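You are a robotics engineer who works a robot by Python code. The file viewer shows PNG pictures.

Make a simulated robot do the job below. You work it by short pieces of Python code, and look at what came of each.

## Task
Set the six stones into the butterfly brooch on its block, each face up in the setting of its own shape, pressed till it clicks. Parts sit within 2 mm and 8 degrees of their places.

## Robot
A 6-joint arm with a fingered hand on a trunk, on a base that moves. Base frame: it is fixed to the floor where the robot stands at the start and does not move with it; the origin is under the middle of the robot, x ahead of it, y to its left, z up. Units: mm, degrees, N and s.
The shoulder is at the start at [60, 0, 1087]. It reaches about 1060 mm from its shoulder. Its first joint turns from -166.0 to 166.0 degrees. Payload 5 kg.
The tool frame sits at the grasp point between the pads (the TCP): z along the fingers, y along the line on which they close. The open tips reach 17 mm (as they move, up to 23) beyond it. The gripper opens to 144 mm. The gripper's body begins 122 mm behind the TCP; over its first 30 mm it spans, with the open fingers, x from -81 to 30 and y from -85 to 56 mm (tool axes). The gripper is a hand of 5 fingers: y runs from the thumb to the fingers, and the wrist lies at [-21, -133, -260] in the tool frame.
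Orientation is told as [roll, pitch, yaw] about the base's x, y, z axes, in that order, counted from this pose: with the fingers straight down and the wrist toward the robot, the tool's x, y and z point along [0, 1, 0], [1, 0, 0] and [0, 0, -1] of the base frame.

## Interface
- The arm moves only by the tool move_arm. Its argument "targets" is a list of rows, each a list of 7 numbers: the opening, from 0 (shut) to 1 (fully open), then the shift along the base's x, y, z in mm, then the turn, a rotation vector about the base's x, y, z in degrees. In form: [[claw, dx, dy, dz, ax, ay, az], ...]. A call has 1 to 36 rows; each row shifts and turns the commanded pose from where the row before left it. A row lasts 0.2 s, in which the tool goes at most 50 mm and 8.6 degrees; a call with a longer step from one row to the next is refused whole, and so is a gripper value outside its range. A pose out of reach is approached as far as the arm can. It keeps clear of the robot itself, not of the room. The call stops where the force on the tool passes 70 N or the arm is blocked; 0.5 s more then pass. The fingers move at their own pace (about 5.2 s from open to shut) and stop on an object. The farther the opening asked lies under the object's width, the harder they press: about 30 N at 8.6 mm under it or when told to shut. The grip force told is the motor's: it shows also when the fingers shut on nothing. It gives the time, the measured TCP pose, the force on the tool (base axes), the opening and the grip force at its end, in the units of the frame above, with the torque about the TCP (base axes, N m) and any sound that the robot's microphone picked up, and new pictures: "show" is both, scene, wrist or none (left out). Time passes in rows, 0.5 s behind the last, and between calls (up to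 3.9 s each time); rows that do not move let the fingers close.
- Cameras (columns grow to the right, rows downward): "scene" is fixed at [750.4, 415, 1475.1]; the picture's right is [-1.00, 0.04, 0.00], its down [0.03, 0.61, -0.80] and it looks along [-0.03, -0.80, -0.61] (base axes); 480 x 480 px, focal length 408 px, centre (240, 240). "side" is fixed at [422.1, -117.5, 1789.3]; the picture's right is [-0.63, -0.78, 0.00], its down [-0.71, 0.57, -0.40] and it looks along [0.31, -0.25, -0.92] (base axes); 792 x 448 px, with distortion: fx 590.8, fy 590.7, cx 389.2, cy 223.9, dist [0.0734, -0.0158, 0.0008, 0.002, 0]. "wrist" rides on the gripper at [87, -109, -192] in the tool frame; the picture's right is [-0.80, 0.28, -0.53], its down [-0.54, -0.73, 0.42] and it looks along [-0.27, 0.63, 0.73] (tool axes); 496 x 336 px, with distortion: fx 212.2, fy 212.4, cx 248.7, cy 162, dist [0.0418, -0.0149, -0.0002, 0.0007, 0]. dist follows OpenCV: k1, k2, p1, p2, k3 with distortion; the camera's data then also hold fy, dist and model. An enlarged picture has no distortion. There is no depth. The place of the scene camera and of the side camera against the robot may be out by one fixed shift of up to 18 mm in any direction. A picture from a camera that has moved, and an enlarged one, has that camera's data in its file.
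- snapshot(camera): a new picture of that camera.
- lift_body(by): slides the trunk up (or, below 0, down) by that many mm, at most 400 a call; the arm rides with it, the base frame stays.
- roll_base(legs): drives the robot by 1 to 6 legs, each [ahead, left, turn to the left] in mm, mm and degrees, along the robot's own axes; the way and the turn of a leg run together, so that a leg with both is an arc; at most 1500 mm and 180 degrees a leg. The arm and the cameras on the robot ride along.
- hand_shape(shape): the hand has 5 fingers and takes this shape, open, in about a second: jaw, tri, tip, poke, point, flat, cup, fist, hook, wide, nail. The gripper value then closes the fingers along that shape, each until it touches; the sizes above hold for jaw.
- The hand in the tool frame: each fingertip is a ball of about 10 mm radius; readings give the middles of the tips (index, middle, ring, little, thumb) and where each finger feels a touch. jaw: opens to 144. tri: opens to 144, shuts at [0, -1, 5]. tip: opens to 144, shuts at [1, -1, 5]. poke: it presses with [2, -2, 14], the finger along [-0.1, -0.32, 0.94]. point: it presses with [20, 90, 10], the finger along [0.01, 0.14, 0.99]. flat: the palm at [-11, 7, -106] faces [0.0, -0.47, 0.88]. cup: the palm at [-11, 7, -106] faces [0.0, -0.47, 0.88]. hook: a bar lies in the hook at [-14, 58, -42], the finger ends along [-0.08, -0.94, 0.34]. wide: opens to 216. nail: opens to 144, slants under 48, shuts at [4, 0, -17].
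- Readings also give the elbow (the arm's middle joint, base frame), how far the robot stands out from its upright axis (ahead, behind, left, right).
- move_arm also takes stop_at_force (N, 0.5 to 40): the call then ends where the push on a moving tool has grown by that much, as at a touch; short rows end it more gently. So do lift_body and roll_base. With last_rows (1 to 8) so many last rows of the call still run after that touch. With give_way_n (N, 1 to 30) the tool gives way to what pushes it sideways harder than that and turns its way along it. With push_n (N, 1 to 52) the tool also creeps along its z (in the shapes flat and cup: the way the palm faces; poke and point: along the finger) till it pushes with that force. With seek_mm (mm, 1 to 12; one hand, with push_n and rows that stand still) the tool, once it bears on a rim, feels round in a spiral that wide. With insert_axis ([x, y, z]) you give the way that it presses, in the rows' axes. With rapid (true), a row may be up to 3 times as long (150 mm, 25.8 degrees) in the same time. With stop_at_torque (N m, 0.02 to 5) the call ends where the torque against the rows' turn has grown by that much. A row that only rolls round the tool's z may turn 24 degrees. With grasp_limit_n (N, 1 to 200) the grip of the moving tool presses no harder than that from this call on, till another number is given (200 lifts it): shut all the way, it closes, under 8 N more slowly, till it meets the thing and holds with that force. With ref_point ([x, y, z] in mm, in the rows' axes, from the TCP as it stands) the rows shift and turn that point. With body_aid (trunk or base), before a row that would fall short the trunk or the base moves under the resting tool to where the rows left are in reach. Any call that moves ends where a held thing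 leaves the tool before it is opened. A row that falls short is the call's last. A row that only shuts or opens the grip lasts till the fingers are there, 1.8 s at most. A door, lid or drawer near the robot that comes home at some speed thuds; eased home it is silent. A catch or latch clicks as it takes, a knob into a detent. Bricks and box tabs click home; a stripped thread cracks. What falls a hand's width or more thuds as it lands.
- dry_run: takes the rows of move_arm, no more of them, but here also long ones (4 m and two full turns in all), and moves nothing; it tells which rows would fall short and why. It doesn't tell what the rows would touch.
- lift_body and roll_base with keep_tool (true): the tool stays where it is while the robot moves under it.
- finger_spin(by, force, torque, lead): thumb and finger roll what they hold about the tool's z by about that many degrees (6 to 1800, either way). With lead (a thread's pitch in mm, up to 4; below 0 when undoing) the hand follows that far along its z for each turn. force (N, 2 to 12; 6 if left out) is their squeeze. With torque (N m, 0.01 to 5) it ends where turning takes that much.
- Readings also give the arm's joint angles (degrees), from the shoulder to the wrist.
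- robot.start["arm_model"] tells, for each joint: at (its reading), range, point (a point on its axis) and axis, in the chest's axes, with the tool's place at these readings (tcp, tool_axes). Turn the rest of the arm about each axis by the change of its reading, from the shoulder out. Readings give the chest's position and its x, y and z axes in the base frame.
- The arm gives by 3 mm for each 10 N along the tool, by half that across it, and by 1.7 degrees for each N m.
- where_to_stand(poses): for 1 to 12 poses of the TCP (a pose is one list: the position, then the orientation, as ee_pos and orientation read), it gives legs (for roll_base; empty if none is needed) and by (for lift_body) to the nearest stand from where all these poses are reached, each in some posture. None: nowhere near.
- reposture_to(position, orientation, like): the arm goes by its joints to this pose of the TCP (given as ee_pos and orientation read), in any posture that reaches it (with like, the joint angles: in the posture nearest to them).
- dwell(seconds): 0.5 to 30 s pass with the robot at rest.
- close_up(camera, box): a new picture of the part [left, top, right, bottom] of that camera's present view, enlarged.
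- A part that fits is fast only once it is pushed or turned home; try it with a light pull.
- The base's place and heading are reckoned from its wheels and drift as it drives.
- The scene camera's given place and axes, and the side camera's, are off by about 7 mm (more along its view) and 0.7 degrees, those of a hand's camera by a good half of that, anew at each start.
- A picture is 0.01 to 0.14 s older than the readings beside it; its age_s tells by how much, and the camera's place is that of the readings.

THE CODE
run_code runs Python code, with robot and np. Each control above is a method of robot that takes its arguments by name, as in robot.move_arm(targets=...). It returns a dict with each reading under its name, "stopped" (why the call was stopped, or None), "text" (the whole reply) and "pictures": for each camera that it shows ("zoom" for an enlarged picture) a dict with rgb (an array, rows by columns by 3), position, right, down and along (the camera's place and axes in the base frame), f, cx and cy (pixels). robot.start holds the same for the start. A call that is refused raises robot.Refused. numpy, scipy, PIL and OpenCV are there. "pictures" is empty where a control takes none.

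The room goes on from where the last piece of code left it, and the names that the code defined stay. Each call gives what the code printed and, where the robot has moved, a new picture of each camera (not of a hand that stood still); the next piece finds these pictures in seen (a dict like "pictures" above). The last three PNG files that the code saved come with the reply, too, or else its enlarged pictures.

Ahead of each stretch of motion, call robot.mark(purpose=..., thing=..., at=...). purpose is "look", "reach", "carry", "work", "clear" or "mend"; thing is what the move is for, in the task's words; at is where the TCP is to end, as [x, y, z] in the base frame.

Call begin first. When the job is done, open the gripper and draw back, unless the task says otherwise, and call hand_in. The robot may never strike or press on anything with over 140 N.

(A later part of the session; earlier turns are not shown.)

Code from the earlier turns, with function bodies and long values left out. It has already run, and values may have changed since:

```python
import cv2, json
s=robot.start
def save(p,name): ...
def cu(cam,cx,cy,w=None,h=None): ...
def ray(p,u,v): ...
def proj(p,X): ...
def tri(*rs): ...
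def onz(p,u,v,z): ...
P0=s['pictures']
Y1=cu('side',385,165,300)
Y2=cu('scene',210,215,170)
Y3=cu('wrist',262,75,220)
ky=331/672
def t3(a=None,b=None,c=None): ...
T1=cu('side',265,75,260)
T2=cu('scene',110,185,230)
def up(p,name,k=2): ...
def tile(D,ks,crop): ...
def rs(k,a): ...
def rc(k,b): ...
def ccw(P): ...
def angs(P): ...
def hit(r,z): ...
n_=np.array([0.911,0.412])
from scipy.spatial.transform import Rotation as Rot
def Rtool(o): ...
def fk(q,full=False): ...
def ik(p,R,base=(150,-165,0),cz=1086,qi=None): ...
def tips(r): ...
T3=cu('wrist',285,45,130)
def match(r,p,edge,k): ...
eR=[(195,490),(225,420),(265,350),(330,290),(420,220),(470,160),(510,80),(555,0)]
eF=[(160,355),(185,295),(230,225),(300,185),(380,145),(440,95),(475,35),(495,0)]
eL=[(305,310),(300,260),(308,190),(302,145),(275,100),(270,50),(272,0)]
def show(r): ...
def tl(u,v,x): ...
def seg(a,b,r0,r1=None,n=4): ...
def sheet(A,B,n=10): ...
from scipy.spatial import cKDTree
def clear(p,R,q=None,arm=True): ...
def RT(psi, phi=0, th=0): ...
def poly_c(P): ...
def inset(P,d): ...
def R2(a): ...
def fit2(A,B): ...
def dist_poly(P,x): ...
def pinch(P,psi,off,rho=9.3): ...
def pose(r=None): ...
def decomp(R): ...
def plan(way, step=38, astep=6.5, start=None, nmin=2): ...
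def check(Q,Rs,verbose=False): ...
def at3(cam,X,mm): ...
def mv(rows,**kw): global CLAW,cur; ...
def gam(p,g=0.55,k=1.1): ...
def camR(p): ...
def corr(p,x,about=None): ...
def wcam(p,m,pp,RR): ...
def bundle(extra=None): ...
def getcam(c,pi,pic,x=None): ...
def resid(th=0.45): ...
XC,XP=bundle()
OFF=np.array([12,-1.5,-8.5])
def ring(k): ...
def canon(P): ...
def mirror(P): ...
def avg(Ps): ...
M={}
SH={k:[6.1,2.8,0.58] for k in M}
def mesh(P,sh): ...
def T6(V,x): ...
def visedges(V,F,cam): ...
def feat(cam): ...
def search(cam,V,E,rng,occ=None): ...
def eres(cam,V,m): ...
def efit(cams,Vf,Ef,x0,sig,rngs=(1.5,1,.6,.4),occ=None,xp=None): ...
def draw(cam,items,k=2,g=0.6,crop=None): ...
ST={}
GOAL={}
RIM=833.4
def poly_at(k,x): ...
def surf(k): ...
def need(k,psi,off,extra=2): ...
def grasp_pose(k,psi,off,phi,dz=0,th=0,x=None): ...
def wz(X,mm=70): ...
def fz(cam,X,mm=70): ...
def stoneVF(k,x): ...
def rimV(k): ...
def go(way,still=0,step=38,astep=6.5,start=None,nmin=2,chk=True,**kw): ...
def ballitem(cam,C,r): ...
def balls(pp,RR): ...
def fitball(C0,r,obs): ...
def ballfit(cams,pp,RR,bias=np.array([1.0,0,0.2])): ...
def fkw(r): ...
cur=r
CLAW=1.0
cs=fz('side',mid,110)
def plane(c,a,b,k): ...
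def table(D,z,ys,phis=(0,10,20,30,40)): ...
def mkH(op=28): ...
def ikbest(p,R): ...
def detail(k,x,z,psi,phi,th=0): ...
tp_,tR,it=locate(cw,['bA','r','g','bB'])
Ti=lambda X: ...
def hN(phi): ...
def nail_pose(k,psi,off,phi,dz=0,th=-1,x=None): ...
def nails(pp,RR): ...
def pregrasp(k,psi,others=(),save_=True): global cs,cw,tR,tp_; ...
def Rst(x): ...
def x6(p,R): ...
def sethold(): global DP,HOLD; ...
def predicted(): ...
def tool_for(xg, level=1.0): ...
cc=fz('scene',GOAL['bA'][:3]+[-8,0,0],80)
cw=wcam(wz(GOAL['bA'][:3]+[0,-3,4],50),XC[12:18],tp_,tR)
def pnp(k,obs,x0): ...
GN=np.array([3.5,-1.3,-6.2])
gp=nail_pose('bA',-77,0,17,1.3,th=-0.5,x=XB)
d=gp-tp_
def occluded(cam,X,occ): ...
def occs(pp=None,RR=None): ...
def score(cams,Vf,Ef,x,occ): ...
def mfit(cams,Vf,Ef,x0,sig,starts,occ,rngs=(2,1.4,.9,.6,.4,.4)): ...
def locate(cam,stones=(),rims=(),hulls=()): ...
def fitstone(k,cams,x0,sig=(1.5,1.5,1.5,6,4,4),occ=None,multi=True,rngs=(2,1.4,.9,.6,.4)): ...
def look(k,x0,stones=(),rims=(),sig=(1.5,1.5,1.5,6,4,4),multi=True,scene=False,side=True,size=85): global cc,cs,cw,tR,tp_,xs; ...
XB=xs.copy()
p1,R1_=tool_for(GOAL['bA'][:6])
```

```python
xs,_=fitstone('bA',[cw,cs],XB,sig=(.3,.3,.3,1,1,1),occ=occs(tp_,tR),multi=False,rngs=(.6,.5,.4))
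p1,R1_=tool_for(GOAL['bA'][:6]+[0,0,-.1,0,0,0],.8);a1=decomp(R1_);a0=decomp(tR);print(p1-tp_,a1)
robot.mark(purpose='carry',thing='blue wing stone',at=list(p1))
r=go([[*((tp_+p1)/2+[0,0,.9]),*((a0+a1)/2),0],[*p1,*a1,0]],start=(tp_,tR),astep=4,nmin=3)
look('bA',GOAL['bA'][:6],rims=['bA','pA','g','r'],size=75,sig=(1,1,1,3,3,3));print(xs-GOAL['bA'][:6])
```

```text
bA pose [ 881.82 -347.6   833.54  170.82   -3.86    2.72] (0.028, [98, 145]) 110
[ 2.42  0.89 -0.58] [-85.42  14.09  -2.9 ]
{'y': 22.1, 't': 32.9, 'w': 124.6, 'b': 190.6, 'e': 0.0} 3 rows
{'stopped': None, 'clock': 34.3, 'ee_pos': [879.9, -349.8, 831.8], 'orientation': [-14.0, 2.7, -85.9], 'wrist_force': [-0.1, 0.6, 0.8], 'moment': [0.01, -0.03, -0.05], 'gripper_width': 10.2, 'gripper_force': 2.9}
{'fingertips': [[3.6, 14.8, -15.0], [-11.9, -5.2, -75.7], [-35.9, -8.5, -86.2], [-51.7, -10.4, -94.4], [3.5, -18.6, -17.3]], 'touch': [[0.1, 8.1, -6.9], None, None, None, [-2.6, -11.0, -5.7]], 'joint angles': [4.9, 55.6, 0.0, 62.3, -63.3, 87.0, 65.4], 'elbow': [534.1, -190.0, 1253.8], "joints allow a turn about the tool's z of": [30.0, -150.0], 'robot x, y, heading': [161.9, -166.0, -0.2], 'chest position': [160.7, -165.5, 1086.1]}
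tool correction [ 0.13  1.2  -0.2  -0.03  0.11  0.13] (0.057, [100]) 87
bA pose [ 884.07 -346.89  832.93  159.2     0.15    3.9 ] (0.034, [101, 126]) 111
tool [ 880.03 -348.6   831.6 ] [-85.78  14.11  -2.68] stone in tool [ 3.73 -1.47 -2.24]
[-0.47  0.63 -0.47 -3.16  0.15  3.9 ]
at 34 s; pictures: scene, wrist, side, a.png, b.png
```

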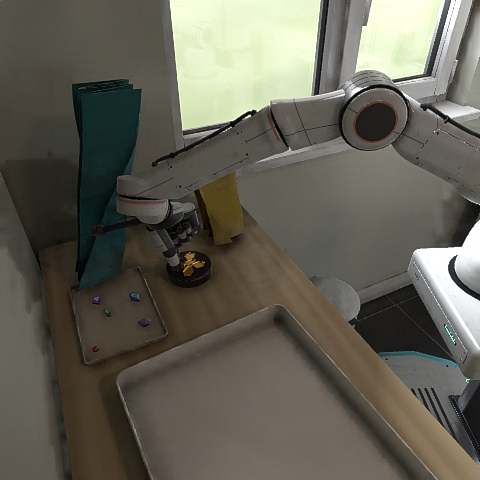

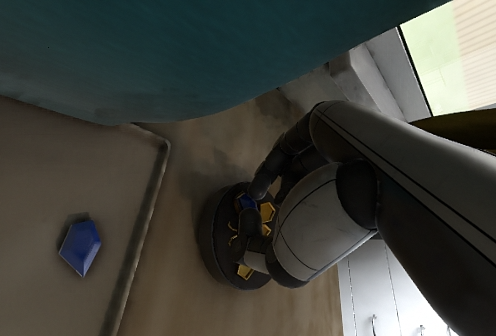

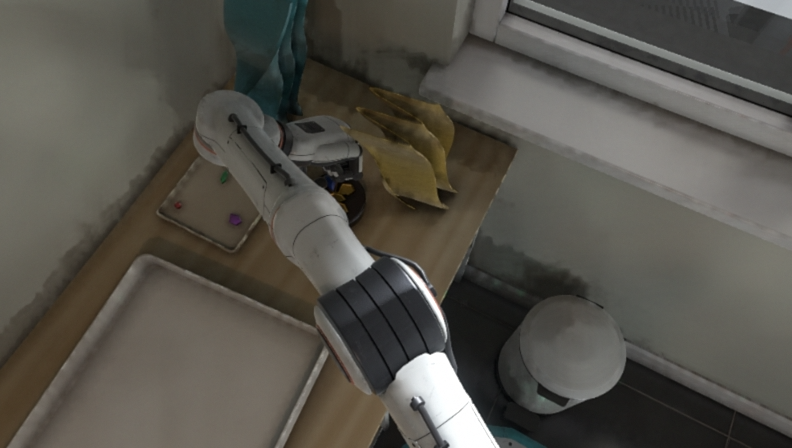

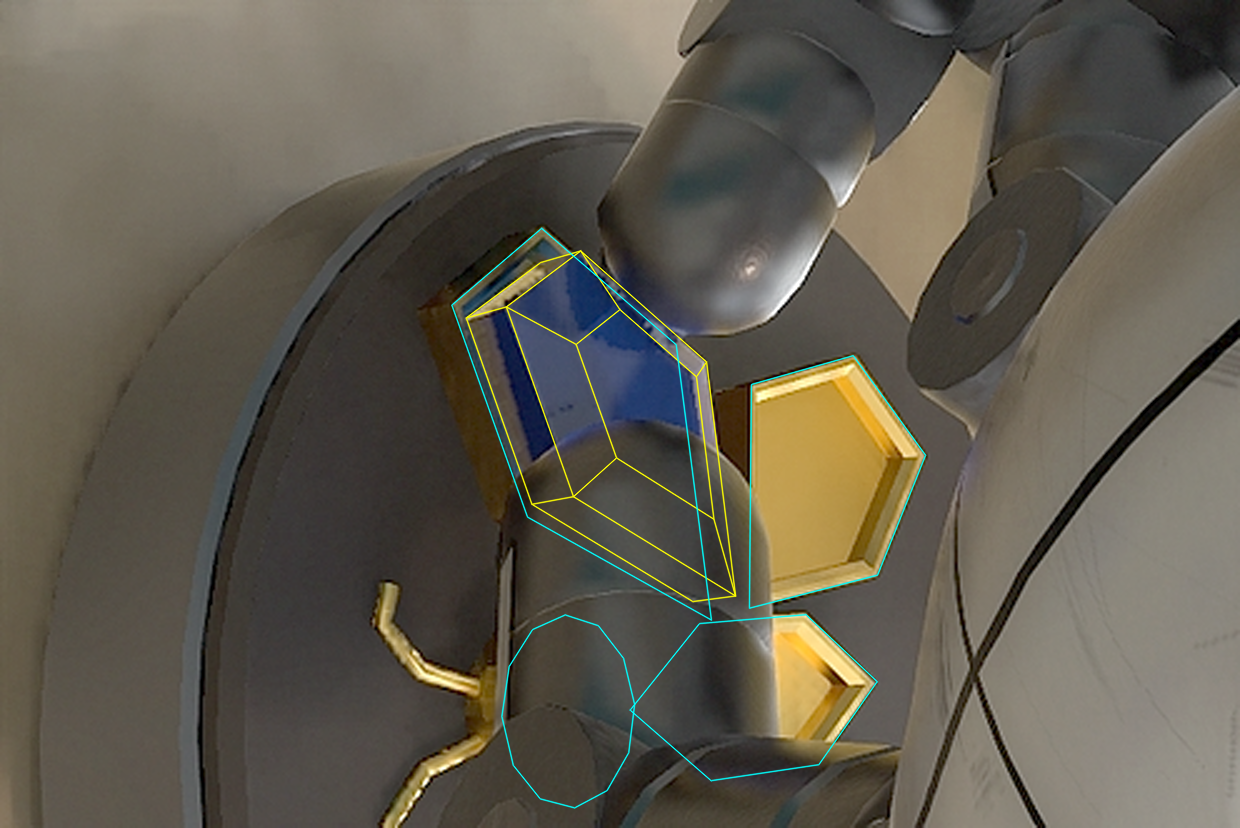

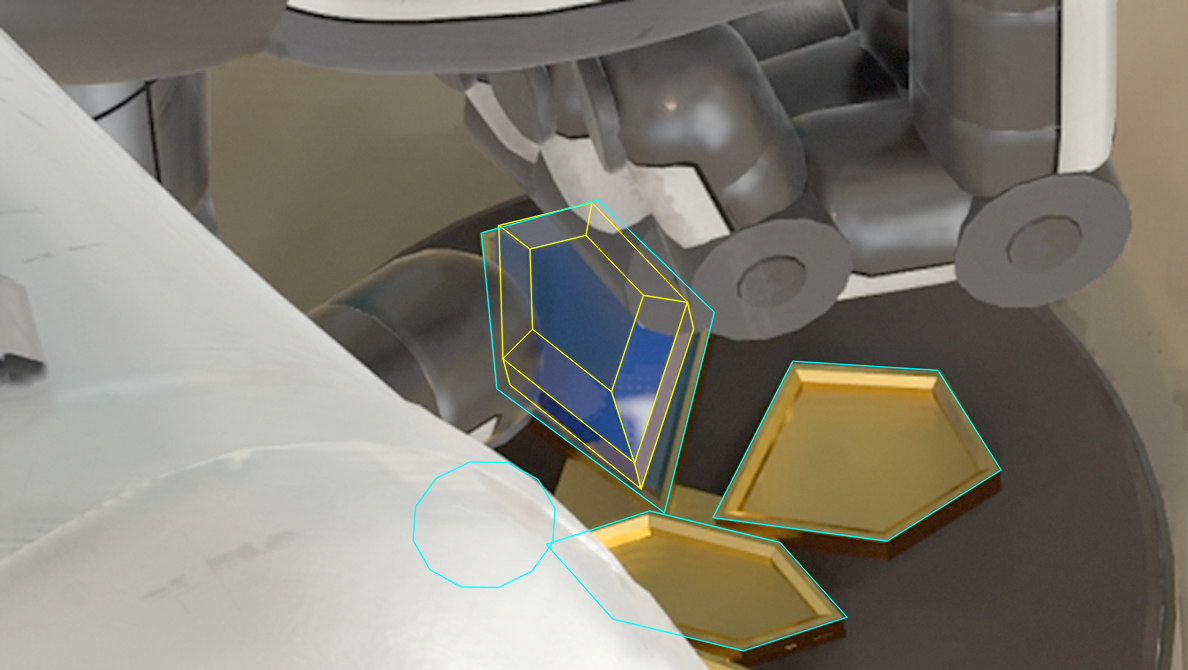

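```python
def nudge(k,dz,level=.5,gain=1.0,n=1,**kw):
    xg=GOAL[k][:6].copy();xg[2]+=dz
    xg[3]=xs[3]+gain*((xg[3]-xs[3]+180)%360-180);xg[:2]=xs[:2]+gain*(xg[:2]-xs[:2])
    p1,R1_=tool_for(xg,level);d=p1-tp_;rv=np.degrees(Rot.from_matrix(R1_@tR.T).as_rotvec());print('nudge',d,rv)
    return mv([[CLAW,*(d/n),*(rv/n)]]*n,**kw)
nudge('bA',-1.0,level=.4,gain=.9,n=2)
look('bA',GOAL['bA'][:6]-[0,0,1,0,0,0],rims=['bA','pA','g','r'],size=75,sig=(1,1,1,3,3,3));print(xs-GOAL['bA'][:6])
```

```text
nudge [ 0.55 -0.77 -0.64] [ 0.09 -1.57  2.84]
{'stopped': None, 'clock': 35.0, 'ee_pos': [880.8, -350.1, 830.6], 'orientation': [-12.2, 2.6, -82.9], 'wrist_force': [-0.5, -1.7, 1.2], 'moment': [-0.01, -0.04, -0.02], 'gripper_width': 10.3, 'gripper_force': 2.4}
{'fingertips': [[3.6, 14.8, -15.0], [-11.9, -5.2, -75.7], [-35.9, -8.5, -86.2], [-51.7, -10.4, -94.4], [3.1, -20.4, -17.7]], 'touch': [[1.0, 8.1, -7.2], None, None, None, [-2.4, -11.5, -6.2]], 'joint angles': [5.0, 53.2, 0.0, 66.8, -62.5, 81.3, 67.9], 'elbow': [524.6, -191.9, 1267.2], "joints allow a turn about the tool's z of": [30.0, -150.0], 'robot x, y, heading': [161.9, -166.0, -0.2], 'chest position': [160.4, -165.5, 1086.1]}
tool correction [-0.23  0.83  0.61 -0.02  0.09  0.04] (0.052, [103]) 92
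bA pose [ 884.57 -347.16  832.43  163.09   -1.18    2.5 ] (0.038, [110, 123]) 87
tool [ 880.57 -349.27  831.21] [-82.86  12.29  -2.59] stone in tool [ 3.9  -1.65 -2.02]
[ 0.04  0.36 -0.97  0.73 -1.18  2.5 ]
at 35 s; pictures: scene, wrist, side, a.png, b.png
```

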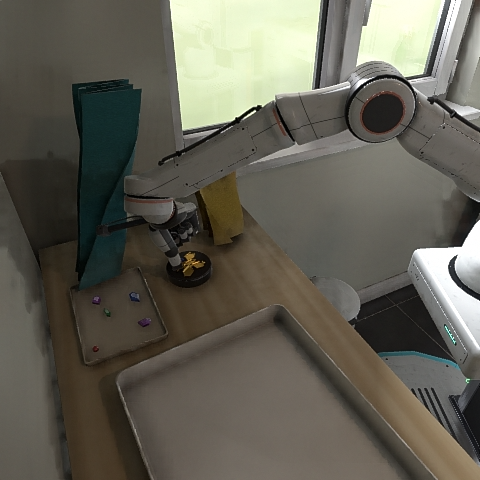

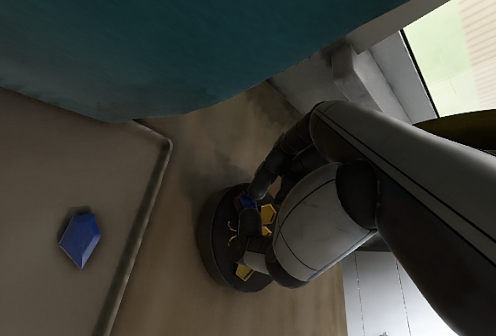

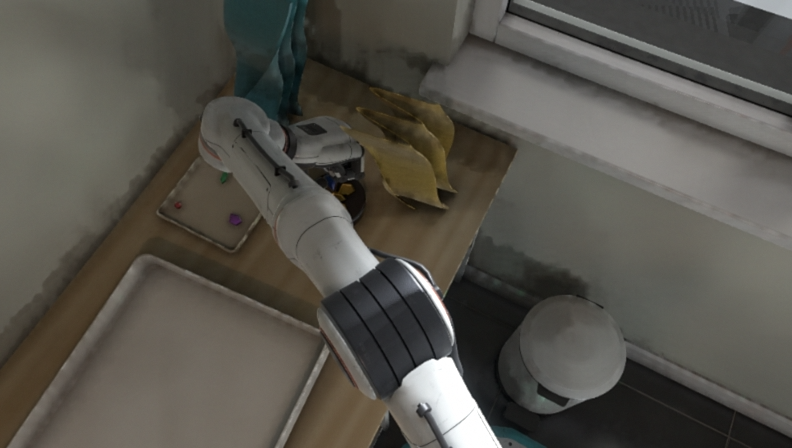

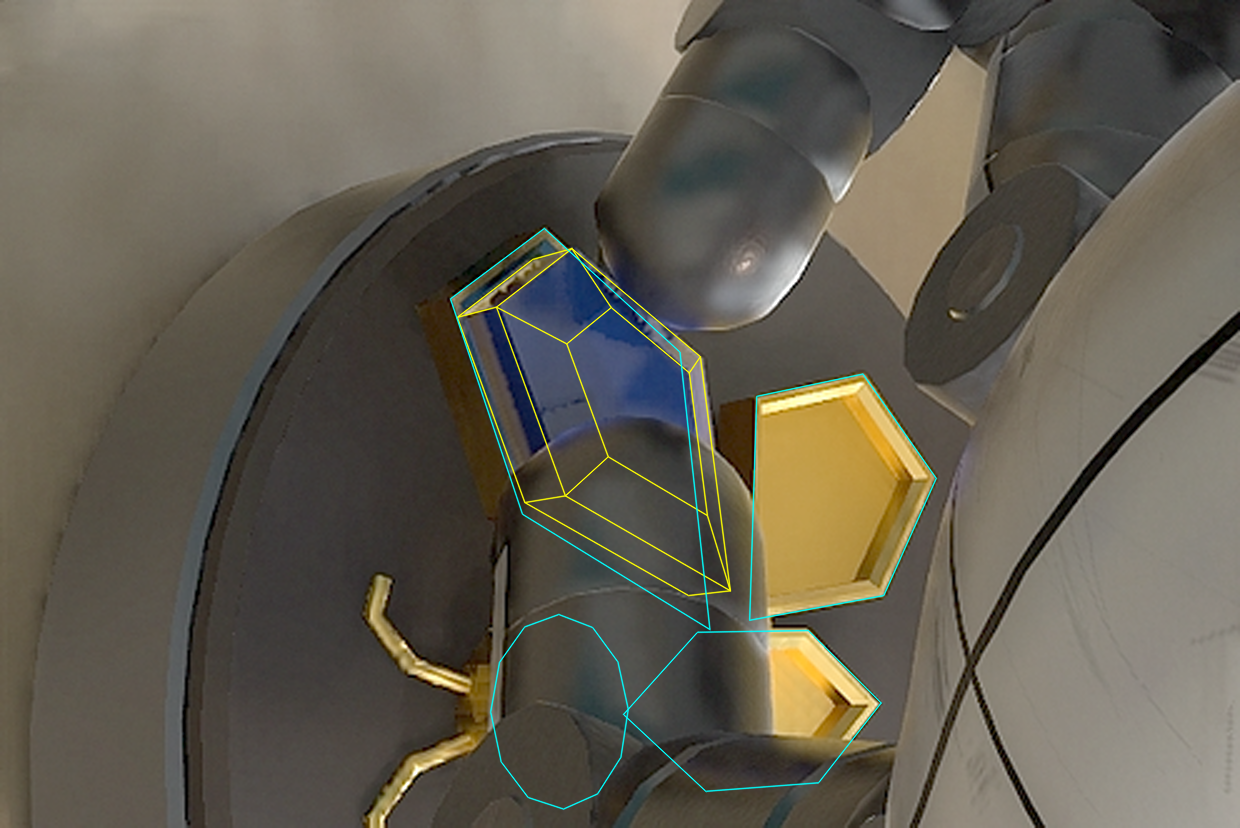

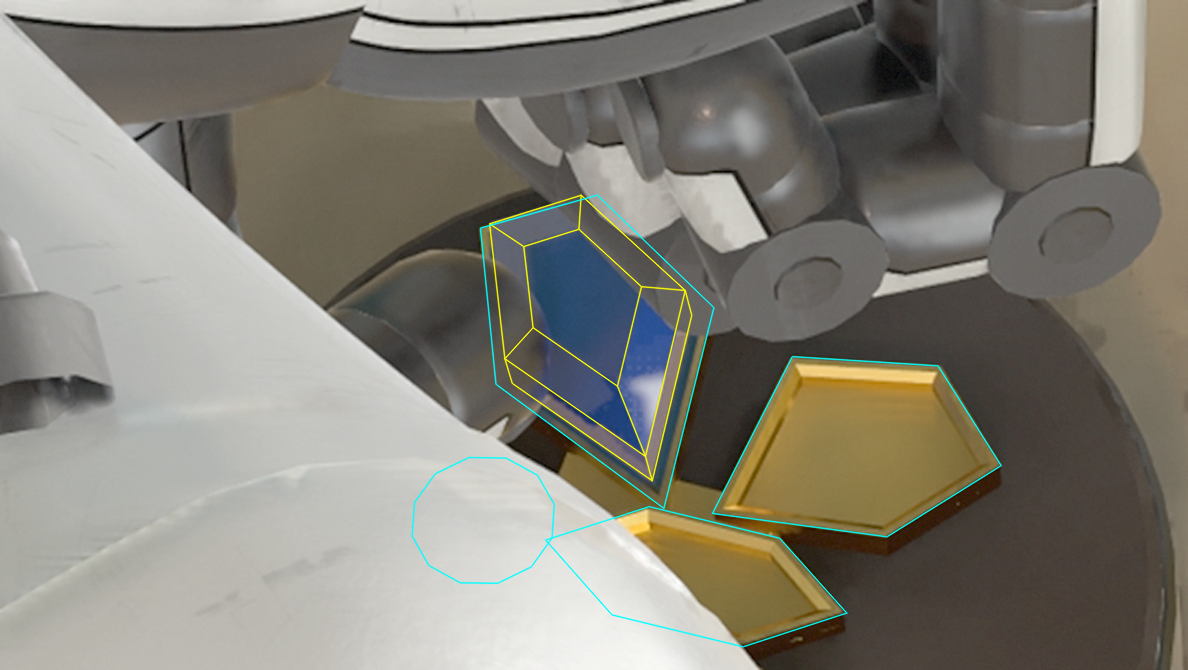

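```python
PI_=np.array([9.2,19,-5.]);PT_=np.array([10.3,-22.6,-4.9]);H=mkH(19)
R=RT(-82,15,-2);p=np.array([*GOAL['bA'][:2],RIM-1.4+8.5+2.5])-R@PI_
robot.mark(purpose='work',thing='blue wing stone',at=list(p-[0,0,4.5]))
CLAW=0.13
rows,Q,Rs=plan([[*(tp_+[-1,2,9]),-82.5,13,-2.4,.13],[*p,-82,15,-2,.13]],start=(tp_,tR),step=9);check(Q,Rs);print(Q[:,:3])
r=mv([[.13,0,0,0,0,0,0]]+rows)
look('bA',GOAL['bA'][:6]-[0,0,1.5,0,0,0],rims=['bA','pA','g','r'],size=75,sig=(1,1,1,3,3,3));print(xs-GOAL['bA'][:6],tp_+tR@PI_)
```

```text
{'y': 19.3, 't': 35.6, 'w': 123.6, 'b': 176.4, 'e': 0.0} 4 rows
[[ 880.57 -349.27  831.21]
 [ 880.22 -348.58  837.44]
 [ 878.75 -345.54  840.59]
 [ 875.16 -337.56  841.12]
 [ 871.8  -330.05  841.22]]
{'stopped': None, 'clock': 37.2, 'ee_pos': [872.0, -330.5, 841.5], 'orientation': [-15.0, 1.9, -81.7], 'wrist_force': [0.1, 0.7, -0.7], 'moment': [-0.01, 0.01, 0.0], 'gripper_width': 19.5, 'gripper_force': 0.0}
{'fingertips': [[4.3, 20.6, -16.2], [-11.6, -5.1, -67.1], [-35.0, -10.1, -79.0], [-52.7, -11.9, -87.5], [3.5, -21.1, -18.0]], 'joint angles': [2.9, 52.3, 0.0, 67.3, -64.2, 85.1, 65.6], 'elbow': [522.3, -183.0, 1272.5], "joints allow a turn about the tool's z of": [30.0, -150.0], 'robot x, y, heading': [161.9, -166.0, -0.2], 'chest position': [160.6, -165.2, 1086.1]}
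tool correction [-0.16  0.67  0.23 -0.06  0.08  0.03] (0.055, [136]) 107
bA pose [ 886.98 -344.07  835.98  161.99    0.3     0.88] (0.048, [201, 39]) 91
tool [ 871.84 -329.83  841.73] [-81.67  15.09  -1.85] stone in tool [13.83 16.46  1.68]
[ 2.44  3.45  2.58 -0.38  0.3   0.88] [ 884.68 -347.22  843.54]
at 37 s; pictures: scene, wrist, side, a.png, b.png
```

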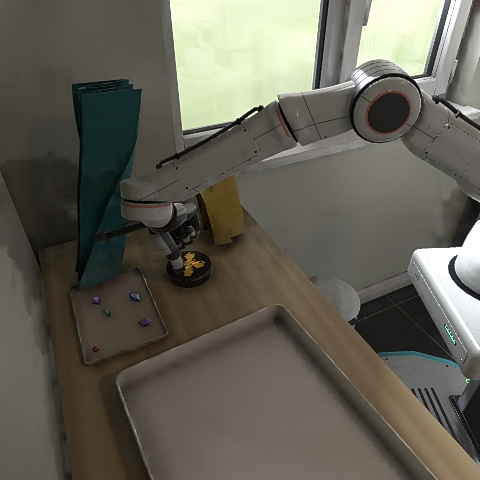

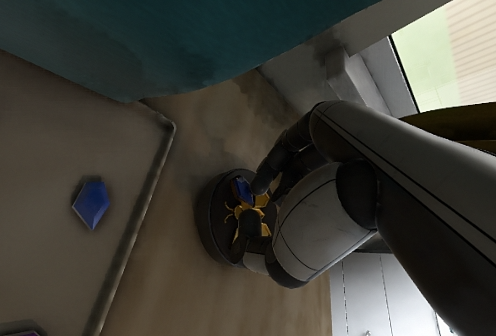

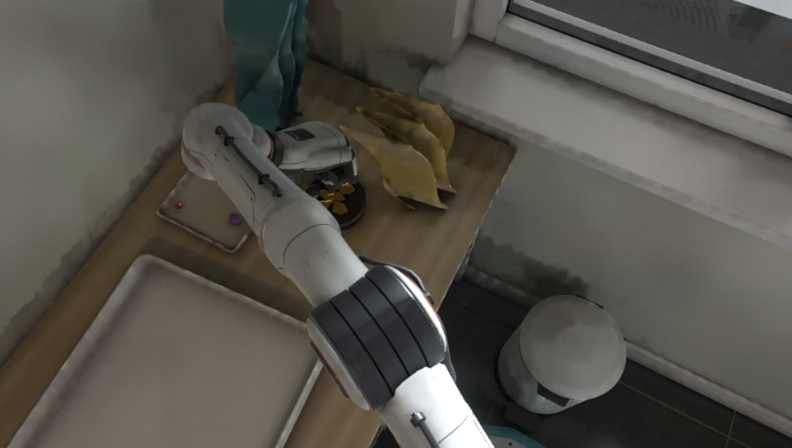

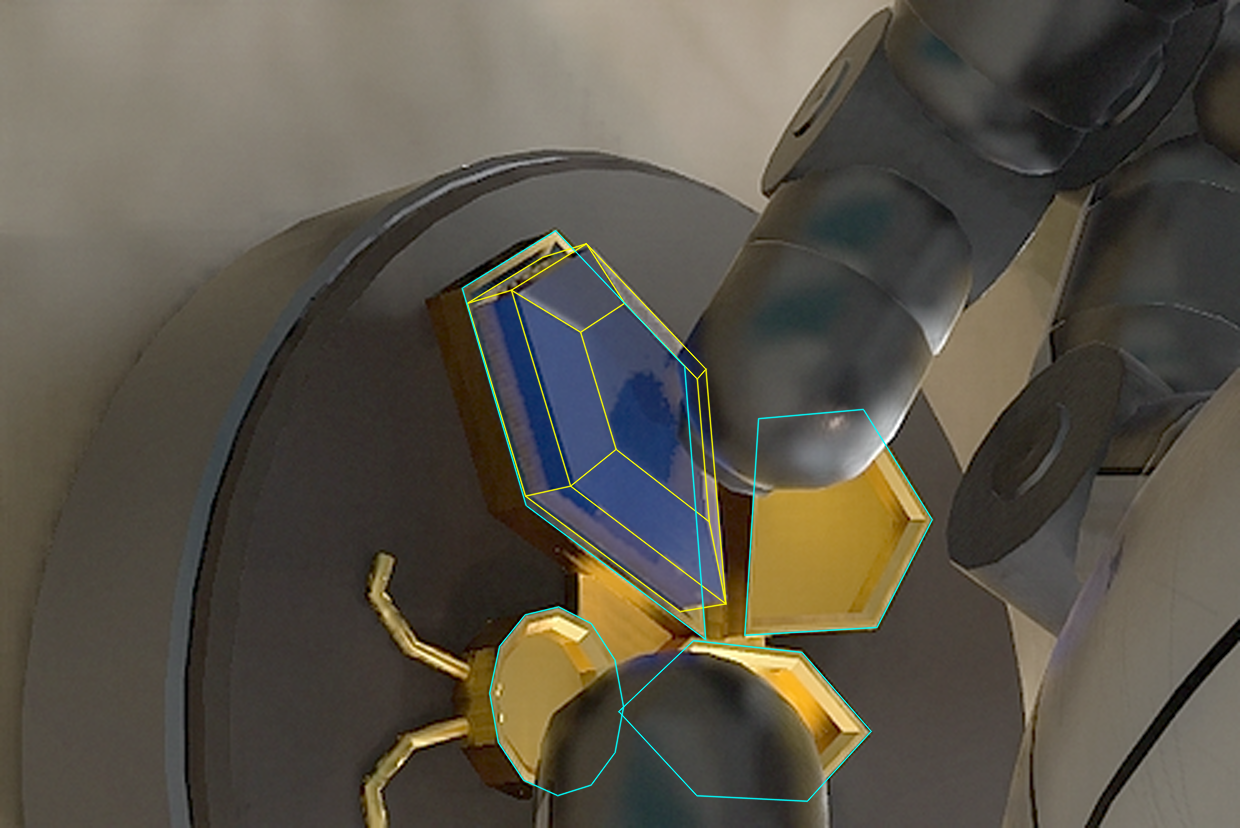

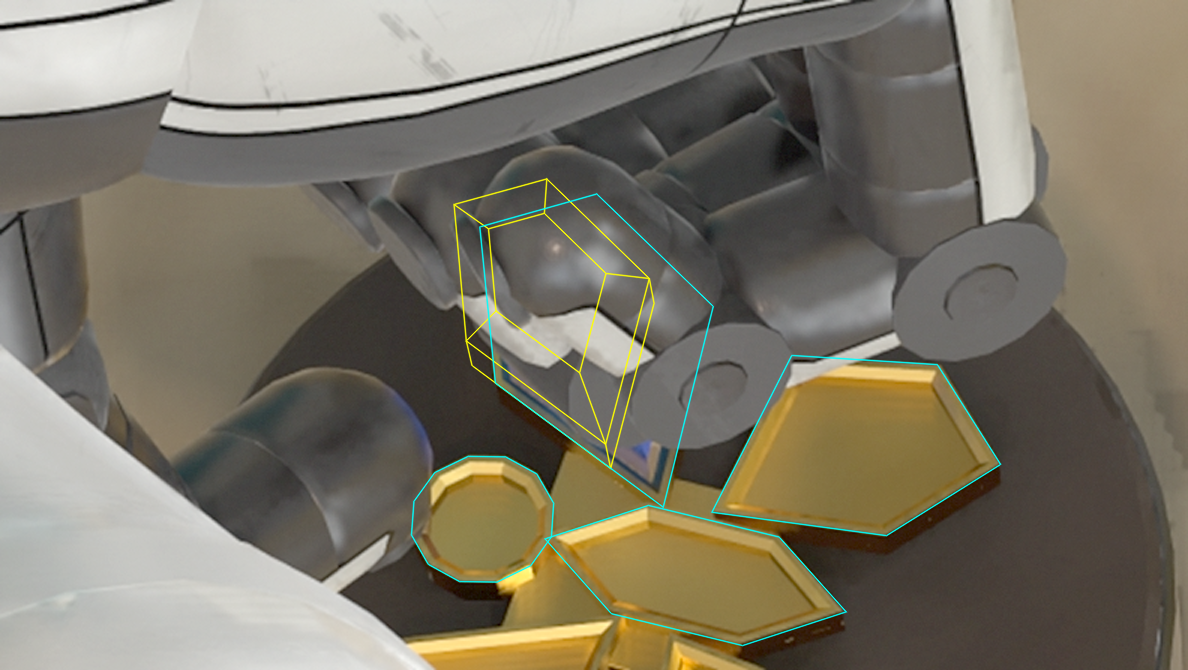

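```python
r=mv([[CLAW,0,0,-2,0,0,0]]+[[CLAW,0,0,-1,0,0,0]]*8,stop_at_force=12,grasp_limit_n=200);print(r['text'][-400:])
def depth(k,rims,side=False):
    look(k,GOAL[k][:6]-[0,0,2.2,0,0,0],rims=rims,size=75,sig=(.03,.03,1.2,2,3,3),side=side);print('rel',xs-GOAL[k][:6])
depth('bA',['bA','pA','g','r'])
```

```text
{'stopped': "stopped in row 9: the force on the tool changed by as much as was asked; the commanded pose now lies on the row's line, as far along as the tool got", 'clock': 40.1, 'ee_pos': [874.3, -331.3, 838.1], 'orientation': [-14.6, 1.6, -81.8], 'wrist_force': [-0.7, 0.2, 3.9], 'moment': [-0.04, -0.06, -0.03], 'gripper_width': 17.9, 'gripper_force': 0.1}
{'fingertips': [[4.3, 20.2, -15.2], [-11.6, -5.1, -67.1], [-35.0, -10.1, -79.0], [-52.7, -11.9, -87.5], [3.5, -21.1, -18.0]], 'touch': [[9.8, 13.8, -4.9], None, None, None, None], 'joint angles': [2.9, 52.8, 0.0, 67.2, -64.3, 84.6, 66.4], 'elbow': [526.4, -179.3, 1269.7], "joints allow a turn about the tool's z of": [30.0, -150.0], 'robot x, y, heading': [161.9, -166.0, -0.1], 'chest position': [160.4, -165.2, 1086.1], 'heard': 'snap', 'stopped in row 9': "the force on the tool changed by as much as was asked; the commanded pose now lies on the row's line, as far along as the tool got"}
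eft (down, up): [-496.0, 94.0]
robot x, y, heading: [161.9, -166.0, -0.1]
stands out: [853.0, 319.0, 319.0, 319.0]
chest position: [160.4, -165.2, 1086.1]
chest axes: [[1.0, -0.0009, -0.0015], [0.0009, 1.0, -0.0003], [0.0015, 0.0003, 1.0]]
heard: snap
stopped in row 9: the force on the tool changed by as much as was asked; the commanded pose now lies on the row's line, as far along as the tool got
tool correction [-0.56  1.17 -0.4  -0.01  0.05  0.01] (0.055, [109]) 78
bA pose [ 884.55 -347.53  831.4   161.3     0.06    0.94] (0.027, [184]) 92
tool [ 873.74 -330.13  837.7 ] [-81.79  14.65  -1.6 ] stone in tool [ 9.4  18.93  3.51]
rel [ 0.01 -0.   -2.   -1.07  0.06  0.94]
at 40 s; pictures: scene, wrist, side, a.png
```

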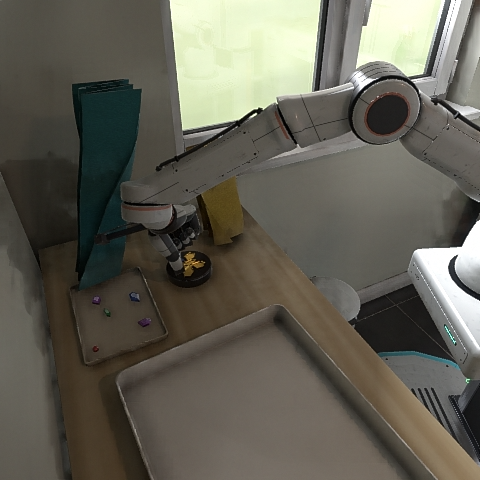

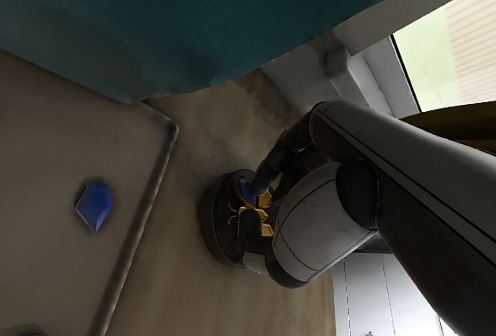

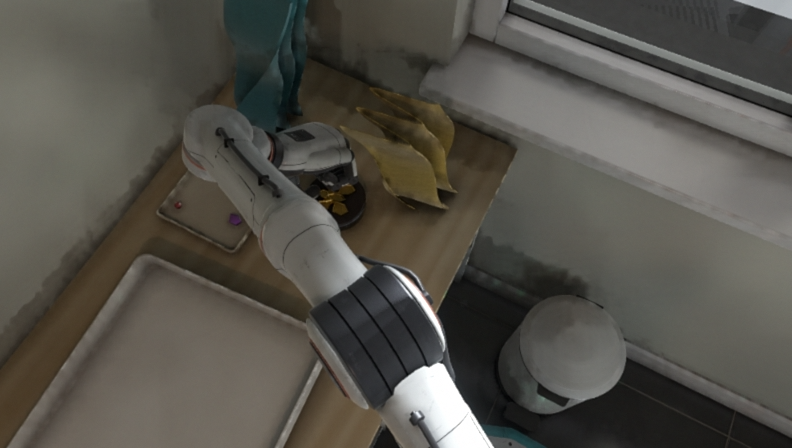

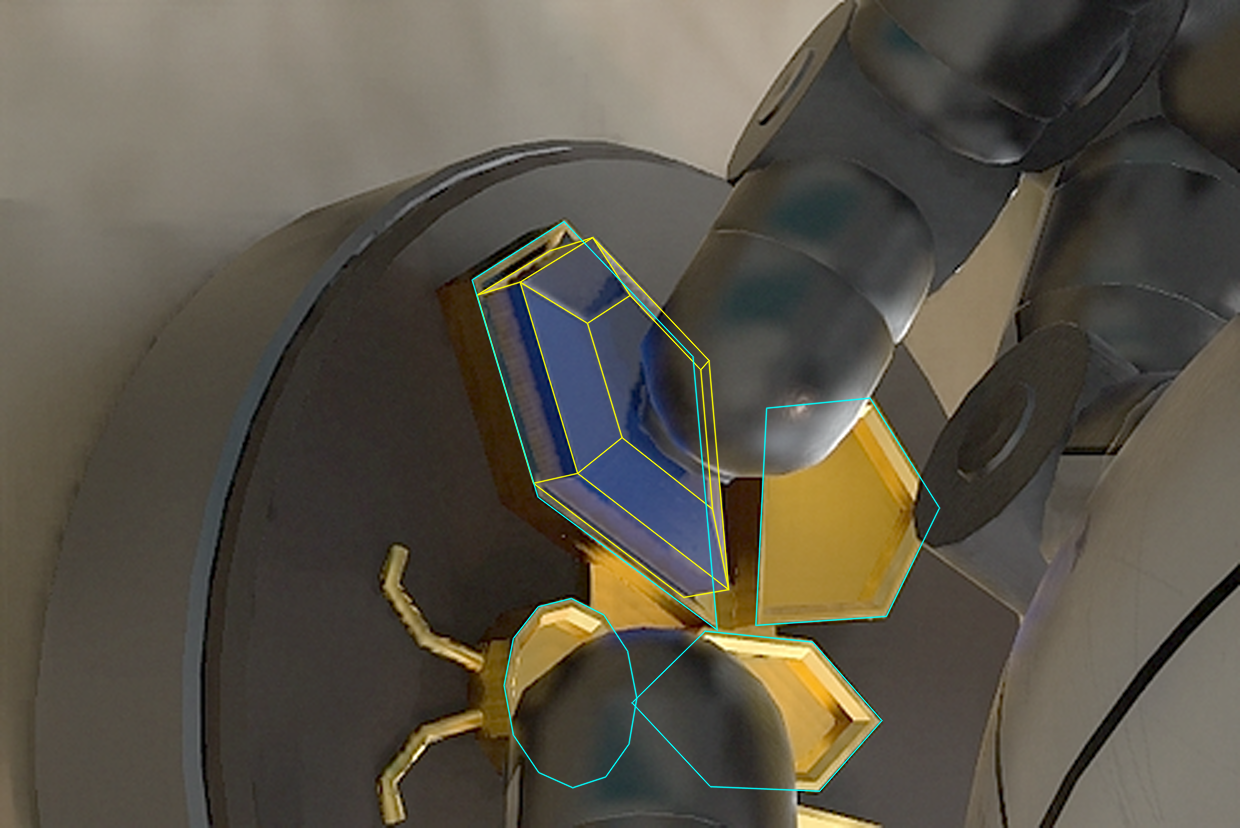

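```python
DEP=2.1
def surf(k):
    P=M[k];out=[]
    for t in np.linspace(0,1,6):
        Q=P*(1-.4*t)
        for u in np.linspace(0,1,25): out+=list(np.c_[Q*(1-u)+np.roll(Q,-1,0)*u,np.full(len(P),5.7+2.8*t)])
    for z in(2.5,3.5,4.5):
        for u in np.linspace(0,1,25): out+=list(np.c_[P*(1-u)+np.roll(P,-1,0)*u,np.full(len(P),z)])
    for f in(.2,.4): out+=list(np.c_[P*f,np.full(len(P),8.5)])
    return T6(np.array(out),GOAL[k][:6]-[0,0,DEP,0,0,0])
SF={k:cKDTree(surf(k)) for k in M}
def fingers(w):
    a=-1.5+w/2;b=-1.5-w/2;t=np.arange(24)*np.pi/12
    S=[[2.5+5.8*np.cos(u),a+6.5+5.8*np.sin(u),-6.3,.7] for u in t]+[[3.3+6.6*np.cos(u),b-7.3+6.6*np.sin(u),-6.2,.7] for u in t]
    S+=seg((4.2,a+6.4,-16.5),(4,a+28,-28),9.9,11,8)+seg((3.5,b-7.5,-17.5),(-1,b-37,-27),11.3,11.6,10)
    S+=[[-1+x,b-37+12*np.cos(u),-27+12*np.sin(u),.5] for u in t for x in(-12,0,12)]
    return np.array(S)
def room(k,psi,off,phi,extra=3,dz=-.3,th=-1):
    dev,w,com,out=pinch(poly_at(k,GOAL[k]),psi,off,rho=6.8);c=(out[0][0]+out[1][0])/2;R=RT(psi,phi,th)
    p=np.array([*c,RIM+hN(phi)+dz])-R@GN;S=fingers(np.linalg.norm(out[0][0]-out[1][0])-13.6+extra);X=S[:,:3]@R.T+p
    res={j:round(float((SF[j].query(X)[0]-S[:,3]).min()),1) for j in M if j!=k}
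    q=ikbest(p-OFF,R);d,q=clear(p-OFF,R,q)
    print(k,psi,off,phi,'dev %.0f'%dev,{j:v for j,v in res.items() if v<2.5},'y%d t%d'%(d['y'],d['t']),q[4:].round(0))
H=mkH(16)
for ps in(-55,-40,-25,-10,5):
    for ph in(15,25): room('r',ps,0,ph)
for off in(-2,0,1):
    for ph in(20,25,30): room('g',-54,off,ph)
for ps,off in((-46,-2.5),(-46,-1.5),(-6,0),(-6,1.5)): room('pA',ps,off,30)
for ps,off in((-64,-3.2),(-64,-2),(-102,0),(-102,1)): room('pB',ps,off,20)
for ps,off in((-25,0),(7,0),(7,1)): room('bB',ps,off,20)
```

```text
r -55 0 15 dev 0 {'bA': -1.1, 'bB': -2.1} y34 t37 [-66.  59.  64.]
r -55 0 25 dev 0 {'bA': -0.4, 'bB': -0.8} y50 t24 [-70.  72.  54.]
r -40 0 15 dev 0 {'bA': -0.4, 'bB': -2.8} y38 t36 [-67.  44.  61.]
r -40 0 25 dev 0 {'bA': -0.3, 'bB': -2.3} y53 t30 [-72.  57.  54.]
r -25 0 15 dev 0 {'bA': 0.3, 'bB': -3.0} y36 t42 [-67.  30.  56.]
r -25 0 25 dev 0 {'bA': 1.8, 'bB': -2.7} y56 t38 [-76.  42.  54.]
r -10 0 15 dev 0 {'bB': -2.9, 'g': 1.4} y29 t44 [-61.  16.  43.]
r -10 0 25 dev 0 {'bB': -2.7} y54 t45 [-82.  27.  55.]
r 5 0 15 dev 0 {'bB': -2.1, 'g': -0.5} y18 t48 [ -5.   7. -23.]
r 5 0 25 dev 0 {'bB': -2.4, 'g': 0.6} y44 t52 [-90.  12.  57.]
g -54 -2 20 dev 0 {'bA': 0.5, 'bB': 0.9, 'pB': -0.9, 'pA': -0.5} y19 t53 [-69.  62.  61.]
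g -54 -2 25 dev 0 {'bA': 0.2, 'bB': 0.6, 'pB': -0.3, 'pA': -0.5} y24 t46 [-71.  68.  56.]
g -54 -2 30 dev 0 {'bA': -0.1, 'bB': 0.2, 'pB': -0.4, 'pA': -0.3} y30 t40 [-74.  75.  51.]
g -54 0 20 dev 0 {'bA': -0.6, 'bB': -0.2, 'pB': -0.4, 'pA': -0.4} y21 t51 [-69.  62.  61.]
g -54 0 25 dev 0 {'bA': -0.9, 'bB': -0.5, 'pB': -0.6, 'pA': -0.4} y26 t44 [-71.  68.  56.]
g -54 0 30 dev 0 {'bA': -1.2, 'bB': -0.9, 'pB': 0.4, 'pA': 0.2} y32 t38 [-74.  75.  51.]
g -54 1 20 dev 0 {'bA': -1.1, 'bB': -0.7, 'pB': -0.5, 'pA': -0.4} y22 t50 [-69.  62.  61.]
g -54 1 25 dev 0 {'bA': -1.4, 'bB': -1.1, 'pB': -0.1, 'pA': -0.1} y27 t44 [-71.  69.  56.]
g -54 1 30 dev 0 {'bA': -1.7, 'bB': -1.4, 'pB': 0.8, 'pA': 0.8} y33 t38 [-74.  75.  51.]
pA -46 -2.5 30 dev 3 {'pB': 1.7, 'g': -2.6} y19 t43 [-75.  65.  51.]
pA -46 -1.5 30 dev 3 {'pB': 1.6, 'g': -3.0} y20 t42 [-75.  65.  51.]
pA -6 0 30 dev 3 {'bA': -1.0} y27 t60 [-95.  25.  61.]
pA -6 1.5 30 dev 14 {'bA': -1.5, 'g': 1.8} y28 t60 [-95.  25.  61.]
pB -64 -3.2 20 dev 3 {'pA': 2.3, 'g': -1.6} y5 t76 [-68.  70.  65.]
pB -64 -2 20 dev 3 {'pA': 2.2, 'g': -2.2} y6 t75 [-68.  70.  65.]
pB -102 0 20 dev 8 {'bB': 0.1} y13 t33 [-67. 107.  66.]
pB -102 1 20 dev 6 {'bB': -0.4, 'g': 2.2} y13 t32 [-67. 107.  65.]
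bB -25 0 20 dev 9 {'r': -0.5} y51 t62 [-74.  36.  59.]
bB 7 0 20 dev 7 {} y47 t73 [-78.   6.  49.]
bB 7 1 20 dev 8 {} y48 t73 [-78.   6.  49.]
at 40 s; pictures: none, as the robot has not moved
```

```python
Y1c,Y2c,T1c,T2c=getcam('side',0,Y1),getcam('scene',0,Y2),getcam('side',0,T1),getcam('scene',0,T2)
p0_,R0_=pose(s);T3c=wcam(T3,XC[12:18],p0_,R0_);Y3c=wcam(Y3,XC[12:18],p0_,R0_)
print('start wrist check',proj(T3c,[stoneVF('pA',ST['pA'])[0][5],stoneVF('bB',ST['bB'])[0][5],GOAL['r'][:3]])*2,'seen (62,349),(10,424),(113,594)')
edge=[(277,121),(300,143),(335,165),(360,195),(380,235),(392,275),(420,303)]
print(tri(ray(Y1c,277,121),ray(Y2c,397/2,92)),tri(ray(Y1c,464,172),ray(Y2c,625/2,56)),tri(ray(Y1c,489,345),ray(Y2c,609/2,633/2)),tri(ray(Y1c,564,339),ray(Y2c,334,290)))
eW=np.array([(601,104),(575,170),(560,250),(540,305),(510,358),(468,420),(445,480),(434,550)])*[1,ky*2]
for b in[(402,260),(415,330),(450,410),(490,470),(545,550),(480,520),(500,600)]:
    r_=ray(Y2c,b[0]/2,b[1]/2);print('Y',b,match(r_,Y1c,edge,1),match(r_,Y3c,eW,2))
eFs=[(288,386),(287,355),(310,318),(345,275),(385,227),(415,180),(435,140),(455,80),(470,10)]
eRs=[(440,430),(427,385),(432,330),(447,260),(435,195),(436,150),(465,65),(478,5)]
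for b in[(503,851),(520,760),(528,660),(533,560),(542,460),(558,360),(572,280)]:
    r_=ray(T2c,b[0]/2,b[1]/2);print('R',b,match(r_,T3c,eR,2),match(r_,T1c,eRs,1))
for b in[(328,921),(341,870),(355,830),(374,775),(395,720),(430,620),(470,515),(510,435),(545,360)]:
    r_=ray(T2c,b[0]/2,b[1]/2);print('F',b,match(r_,T3c,eF,2),match(r_,T1c,eFs,1))
for b in[(334,760),(336,660),(338,560),(340,460),(343,360),(344,280),(343,200)]:
    print('L',b,match(ray(T2c,b[0]/2,b[1]/2),T1c,eL,1))
sd=getcam('side',0,P0['side']);scn=getcam('scene',0,P0['scene'])
print([onz(sd,u,v,803)[:2]@n_ for u,v in[(235,72),(120,220),(0,370)]])
print(tri(ray(sd,329,338),ray(scn,280,305)),tri(ray(sd,142,256),ray(scn,117,375)))
cs=fz('side',tp_+tR@[-55,10,-75],120);up(gam(cs),'a.png',2)
```

```text
start wrist check [[ 66.24 342.54]
 [ 11.91 418.77]
 [115.21 587.17]] seen (62,349),(10,424),(113,594)
(array([ 820.01, -346.39, 1095.76]), [np.float64(0.5018410921144225), np.float64(0.5018410921141299)]) (array([ 734.62, -402.94, 1095.02]), [np.float64(0.40074171741644843), np.float64(0.4007417174163928)]) (array([ 745.11, -445.94,  806.82]), [np.float64(0.09090792874341105), np.float64(0.09090792874348586)]) (array([ 715.41, -489.67,  805.07]), [np.float64(1.002711883908533), np.float64(1.0027118839084237)])
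Y (402, 260) (np.float64(0.05614267749531016), array([ 822.01, -360.17, 1057.29])) (np.float64(0.1461459336981536), array([ 821.82, -357.82, 1058.7 ]))
Y (415, 330) (np.float64(0.10240795662884482), array([ 820.83, -381.18, 1014.24])) (np.float64(0.03841200355367382), array([ 820.79, -381.87, 1013.73]))
Y (450, 410) (np.float64(0.12531317288557697), array([ 809.97, -393.49,  968.33])) (np.float64(0.22710264629938842), array([ 810.03, -394.98,  967.56]))
Y (490, 470) (np.float64(0.06397537276802794), array([ 794.79, -394.72,  936.8 ])) (np.float64(0.3230355556593827), array([ 794.91, -399.19,  933.48]))
Y (545, 550) (np.float64(0.05315816722685693), array([ 773.2 , -403.28,  887.82])) (np.float64(0.18606890397784825), array([ 773.12, -406.19,  885.48]))
Y (480, 520) (np.float64(0.1843358534267693), array([ 800.61, -401.38,  906.3 ])) (np.float64(0.3368850935579773), array([ 800.68, -402.34,  905.37]))
Y (500, 600) (np.float64(0.0240475775963688), array([ 794.65, -414.1 ,  852.82])) (np.float64(0.1760338358184717), array([ 794.76, -414.57,  852.68]))
R (503, 851) (np.float64(0.25873661593461283), array([1023.62, -330.9 ,  810.57])) (np.float64(0.035939180649003845), array([1022.87, -328.86,  812.11]))
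R (520, 760) (np.float64(0.05208817030370633), array([ 998.31, -320.97,  886.32])) (np.float64(0.08582557415045429), array([ 998.14, -320.69,  886.42]))
R (528, 660) (np.float64(0.07518289374239906), array([ 983.57, -326.52,  950.26])) (np.float64(0.16519180886355875), array([ 982.98, -324.18,  951.96]))
R (533, 560) (np.float64(0.2975334903098446), array([ 973.72, -340.22, 1003.94])) (np.float64(0.015062707296651785), array([ 972.35, -335.12, 1007.5 ]))
R (542, 460) (np.float64(0.14039605454532075), array([ 958.87, -339.66, 1063.13])) (np.float64(0.09162555413785445), array([ 958.4 , -338.06, 1064.11]))
R (558, 360) (np.float64(4.523875547833257), array([ 940.21, -334.66, 1114.85])) (np.float64(0.020452342769270784), array([ 940.39, -333.12, 1120.49]))
R (572, 280) (np.float64(21.403511571637956), array([ 925.72, -339.83, 1134.91])) (np.float64(0.11329299822432036), array([ 927.54, -333.65, 1160.34]))
F (328, 921) (np.float64(0.023907888653807455), array([1109.1 , -274.19,  813.82])) (np.float64(0.08798303047549405), array([1108.15, -272.17,  815.81]))
F (341, 870) (np.float64(0.17965743814502605), array([1090.58, -269.6 ,  856.09])) (np.float64(0.043564021227715806), array([1091.77, -272.2 ,  853.47]))
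F (355, 830) (np.float64(0.17509285619981405), array([1076.83, -270.63,  882.95])) (np.float64(0.09172925330761118), array([1077.18, -271.2 ,  882.73]))
F (374, 775) (np.float64(0.09201368420668521), array([1059.51, -273.49,  917.89])) (np.float64(0.0028553378273936604), array([1061.15, -277.25,  914.93]))
F (395, 720) (np.float64(0.12127038044978904), array([1045.14, -284.23,  945.42])) (np.float64(0.08839327188100009), array([1044.48, -282.77,  946.33]))
F (430, 620) (np.float64(0.1454421506426245), array([1021.58, -304.51,  992.74])) (np.float64(0.03588528313719313), array([1021.24, -303.42,  993.66]))
F (470, 515) (np.float64(0.09242864311121449), array([ 993.86, -318.35, 1045.59])) (np.float64(0.0465972718017589), array([ 994.75, -321.32, 1043.69]))
F (510, 435) (np.float64(0.44931585950378616), array([ 965.27, -315.29, 1090.33])) (np.float64(0.024209357667056546), array([ 967.1 , -321.59, 1087.47]))
F (545, 360) (np.float64(14.892045036854466), array([ 941.23, -320.62, 1110.69])) (np.float64(0.017044349762232465), array([ 943.94, -322.69, 1125.71]))
L (334, 760) (np.float64(0.10362659356791147), array([1088.56, -297.77,  909.54]))
L (336, 660) (np.float64(0.2669607905544178), array([1074.23, -304.55,  969.75]))
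L (338, 560) (np.float64(0.017255560473707944), array([1063.23, -315.59, 1023.45]))
L (340, 460) (np.float64(0.1563875357927626), array([1047.08, -312.19, 1081.63]))
L (343, 360) (np.float64(0.08966249273492043), array([1031.5 , -307.7 , 1135.67]))
L (344, 280) (np.float64(0.005777074851955494), array([1023.8 , -313.22, 1171.87]))
L (343, 200) (np.float64(6.6113544361498535), array([1009.74, -310.27, 1204.8 ]))
[np.float64(969.2313434257109), np.float64(974.7472182672318), np.float64(979.9582581751432)]
(array([ 653.11, -174.41,  845.65]), [np.float64(0.18963055406618973), np.float64(0.18963055406606755)]) (array([962.2 , -14.43, 853.68]), [np.float64(1.5651349378075756), np.float64(1.5651349378077464)])
at 40 s; pictures: a.png
```

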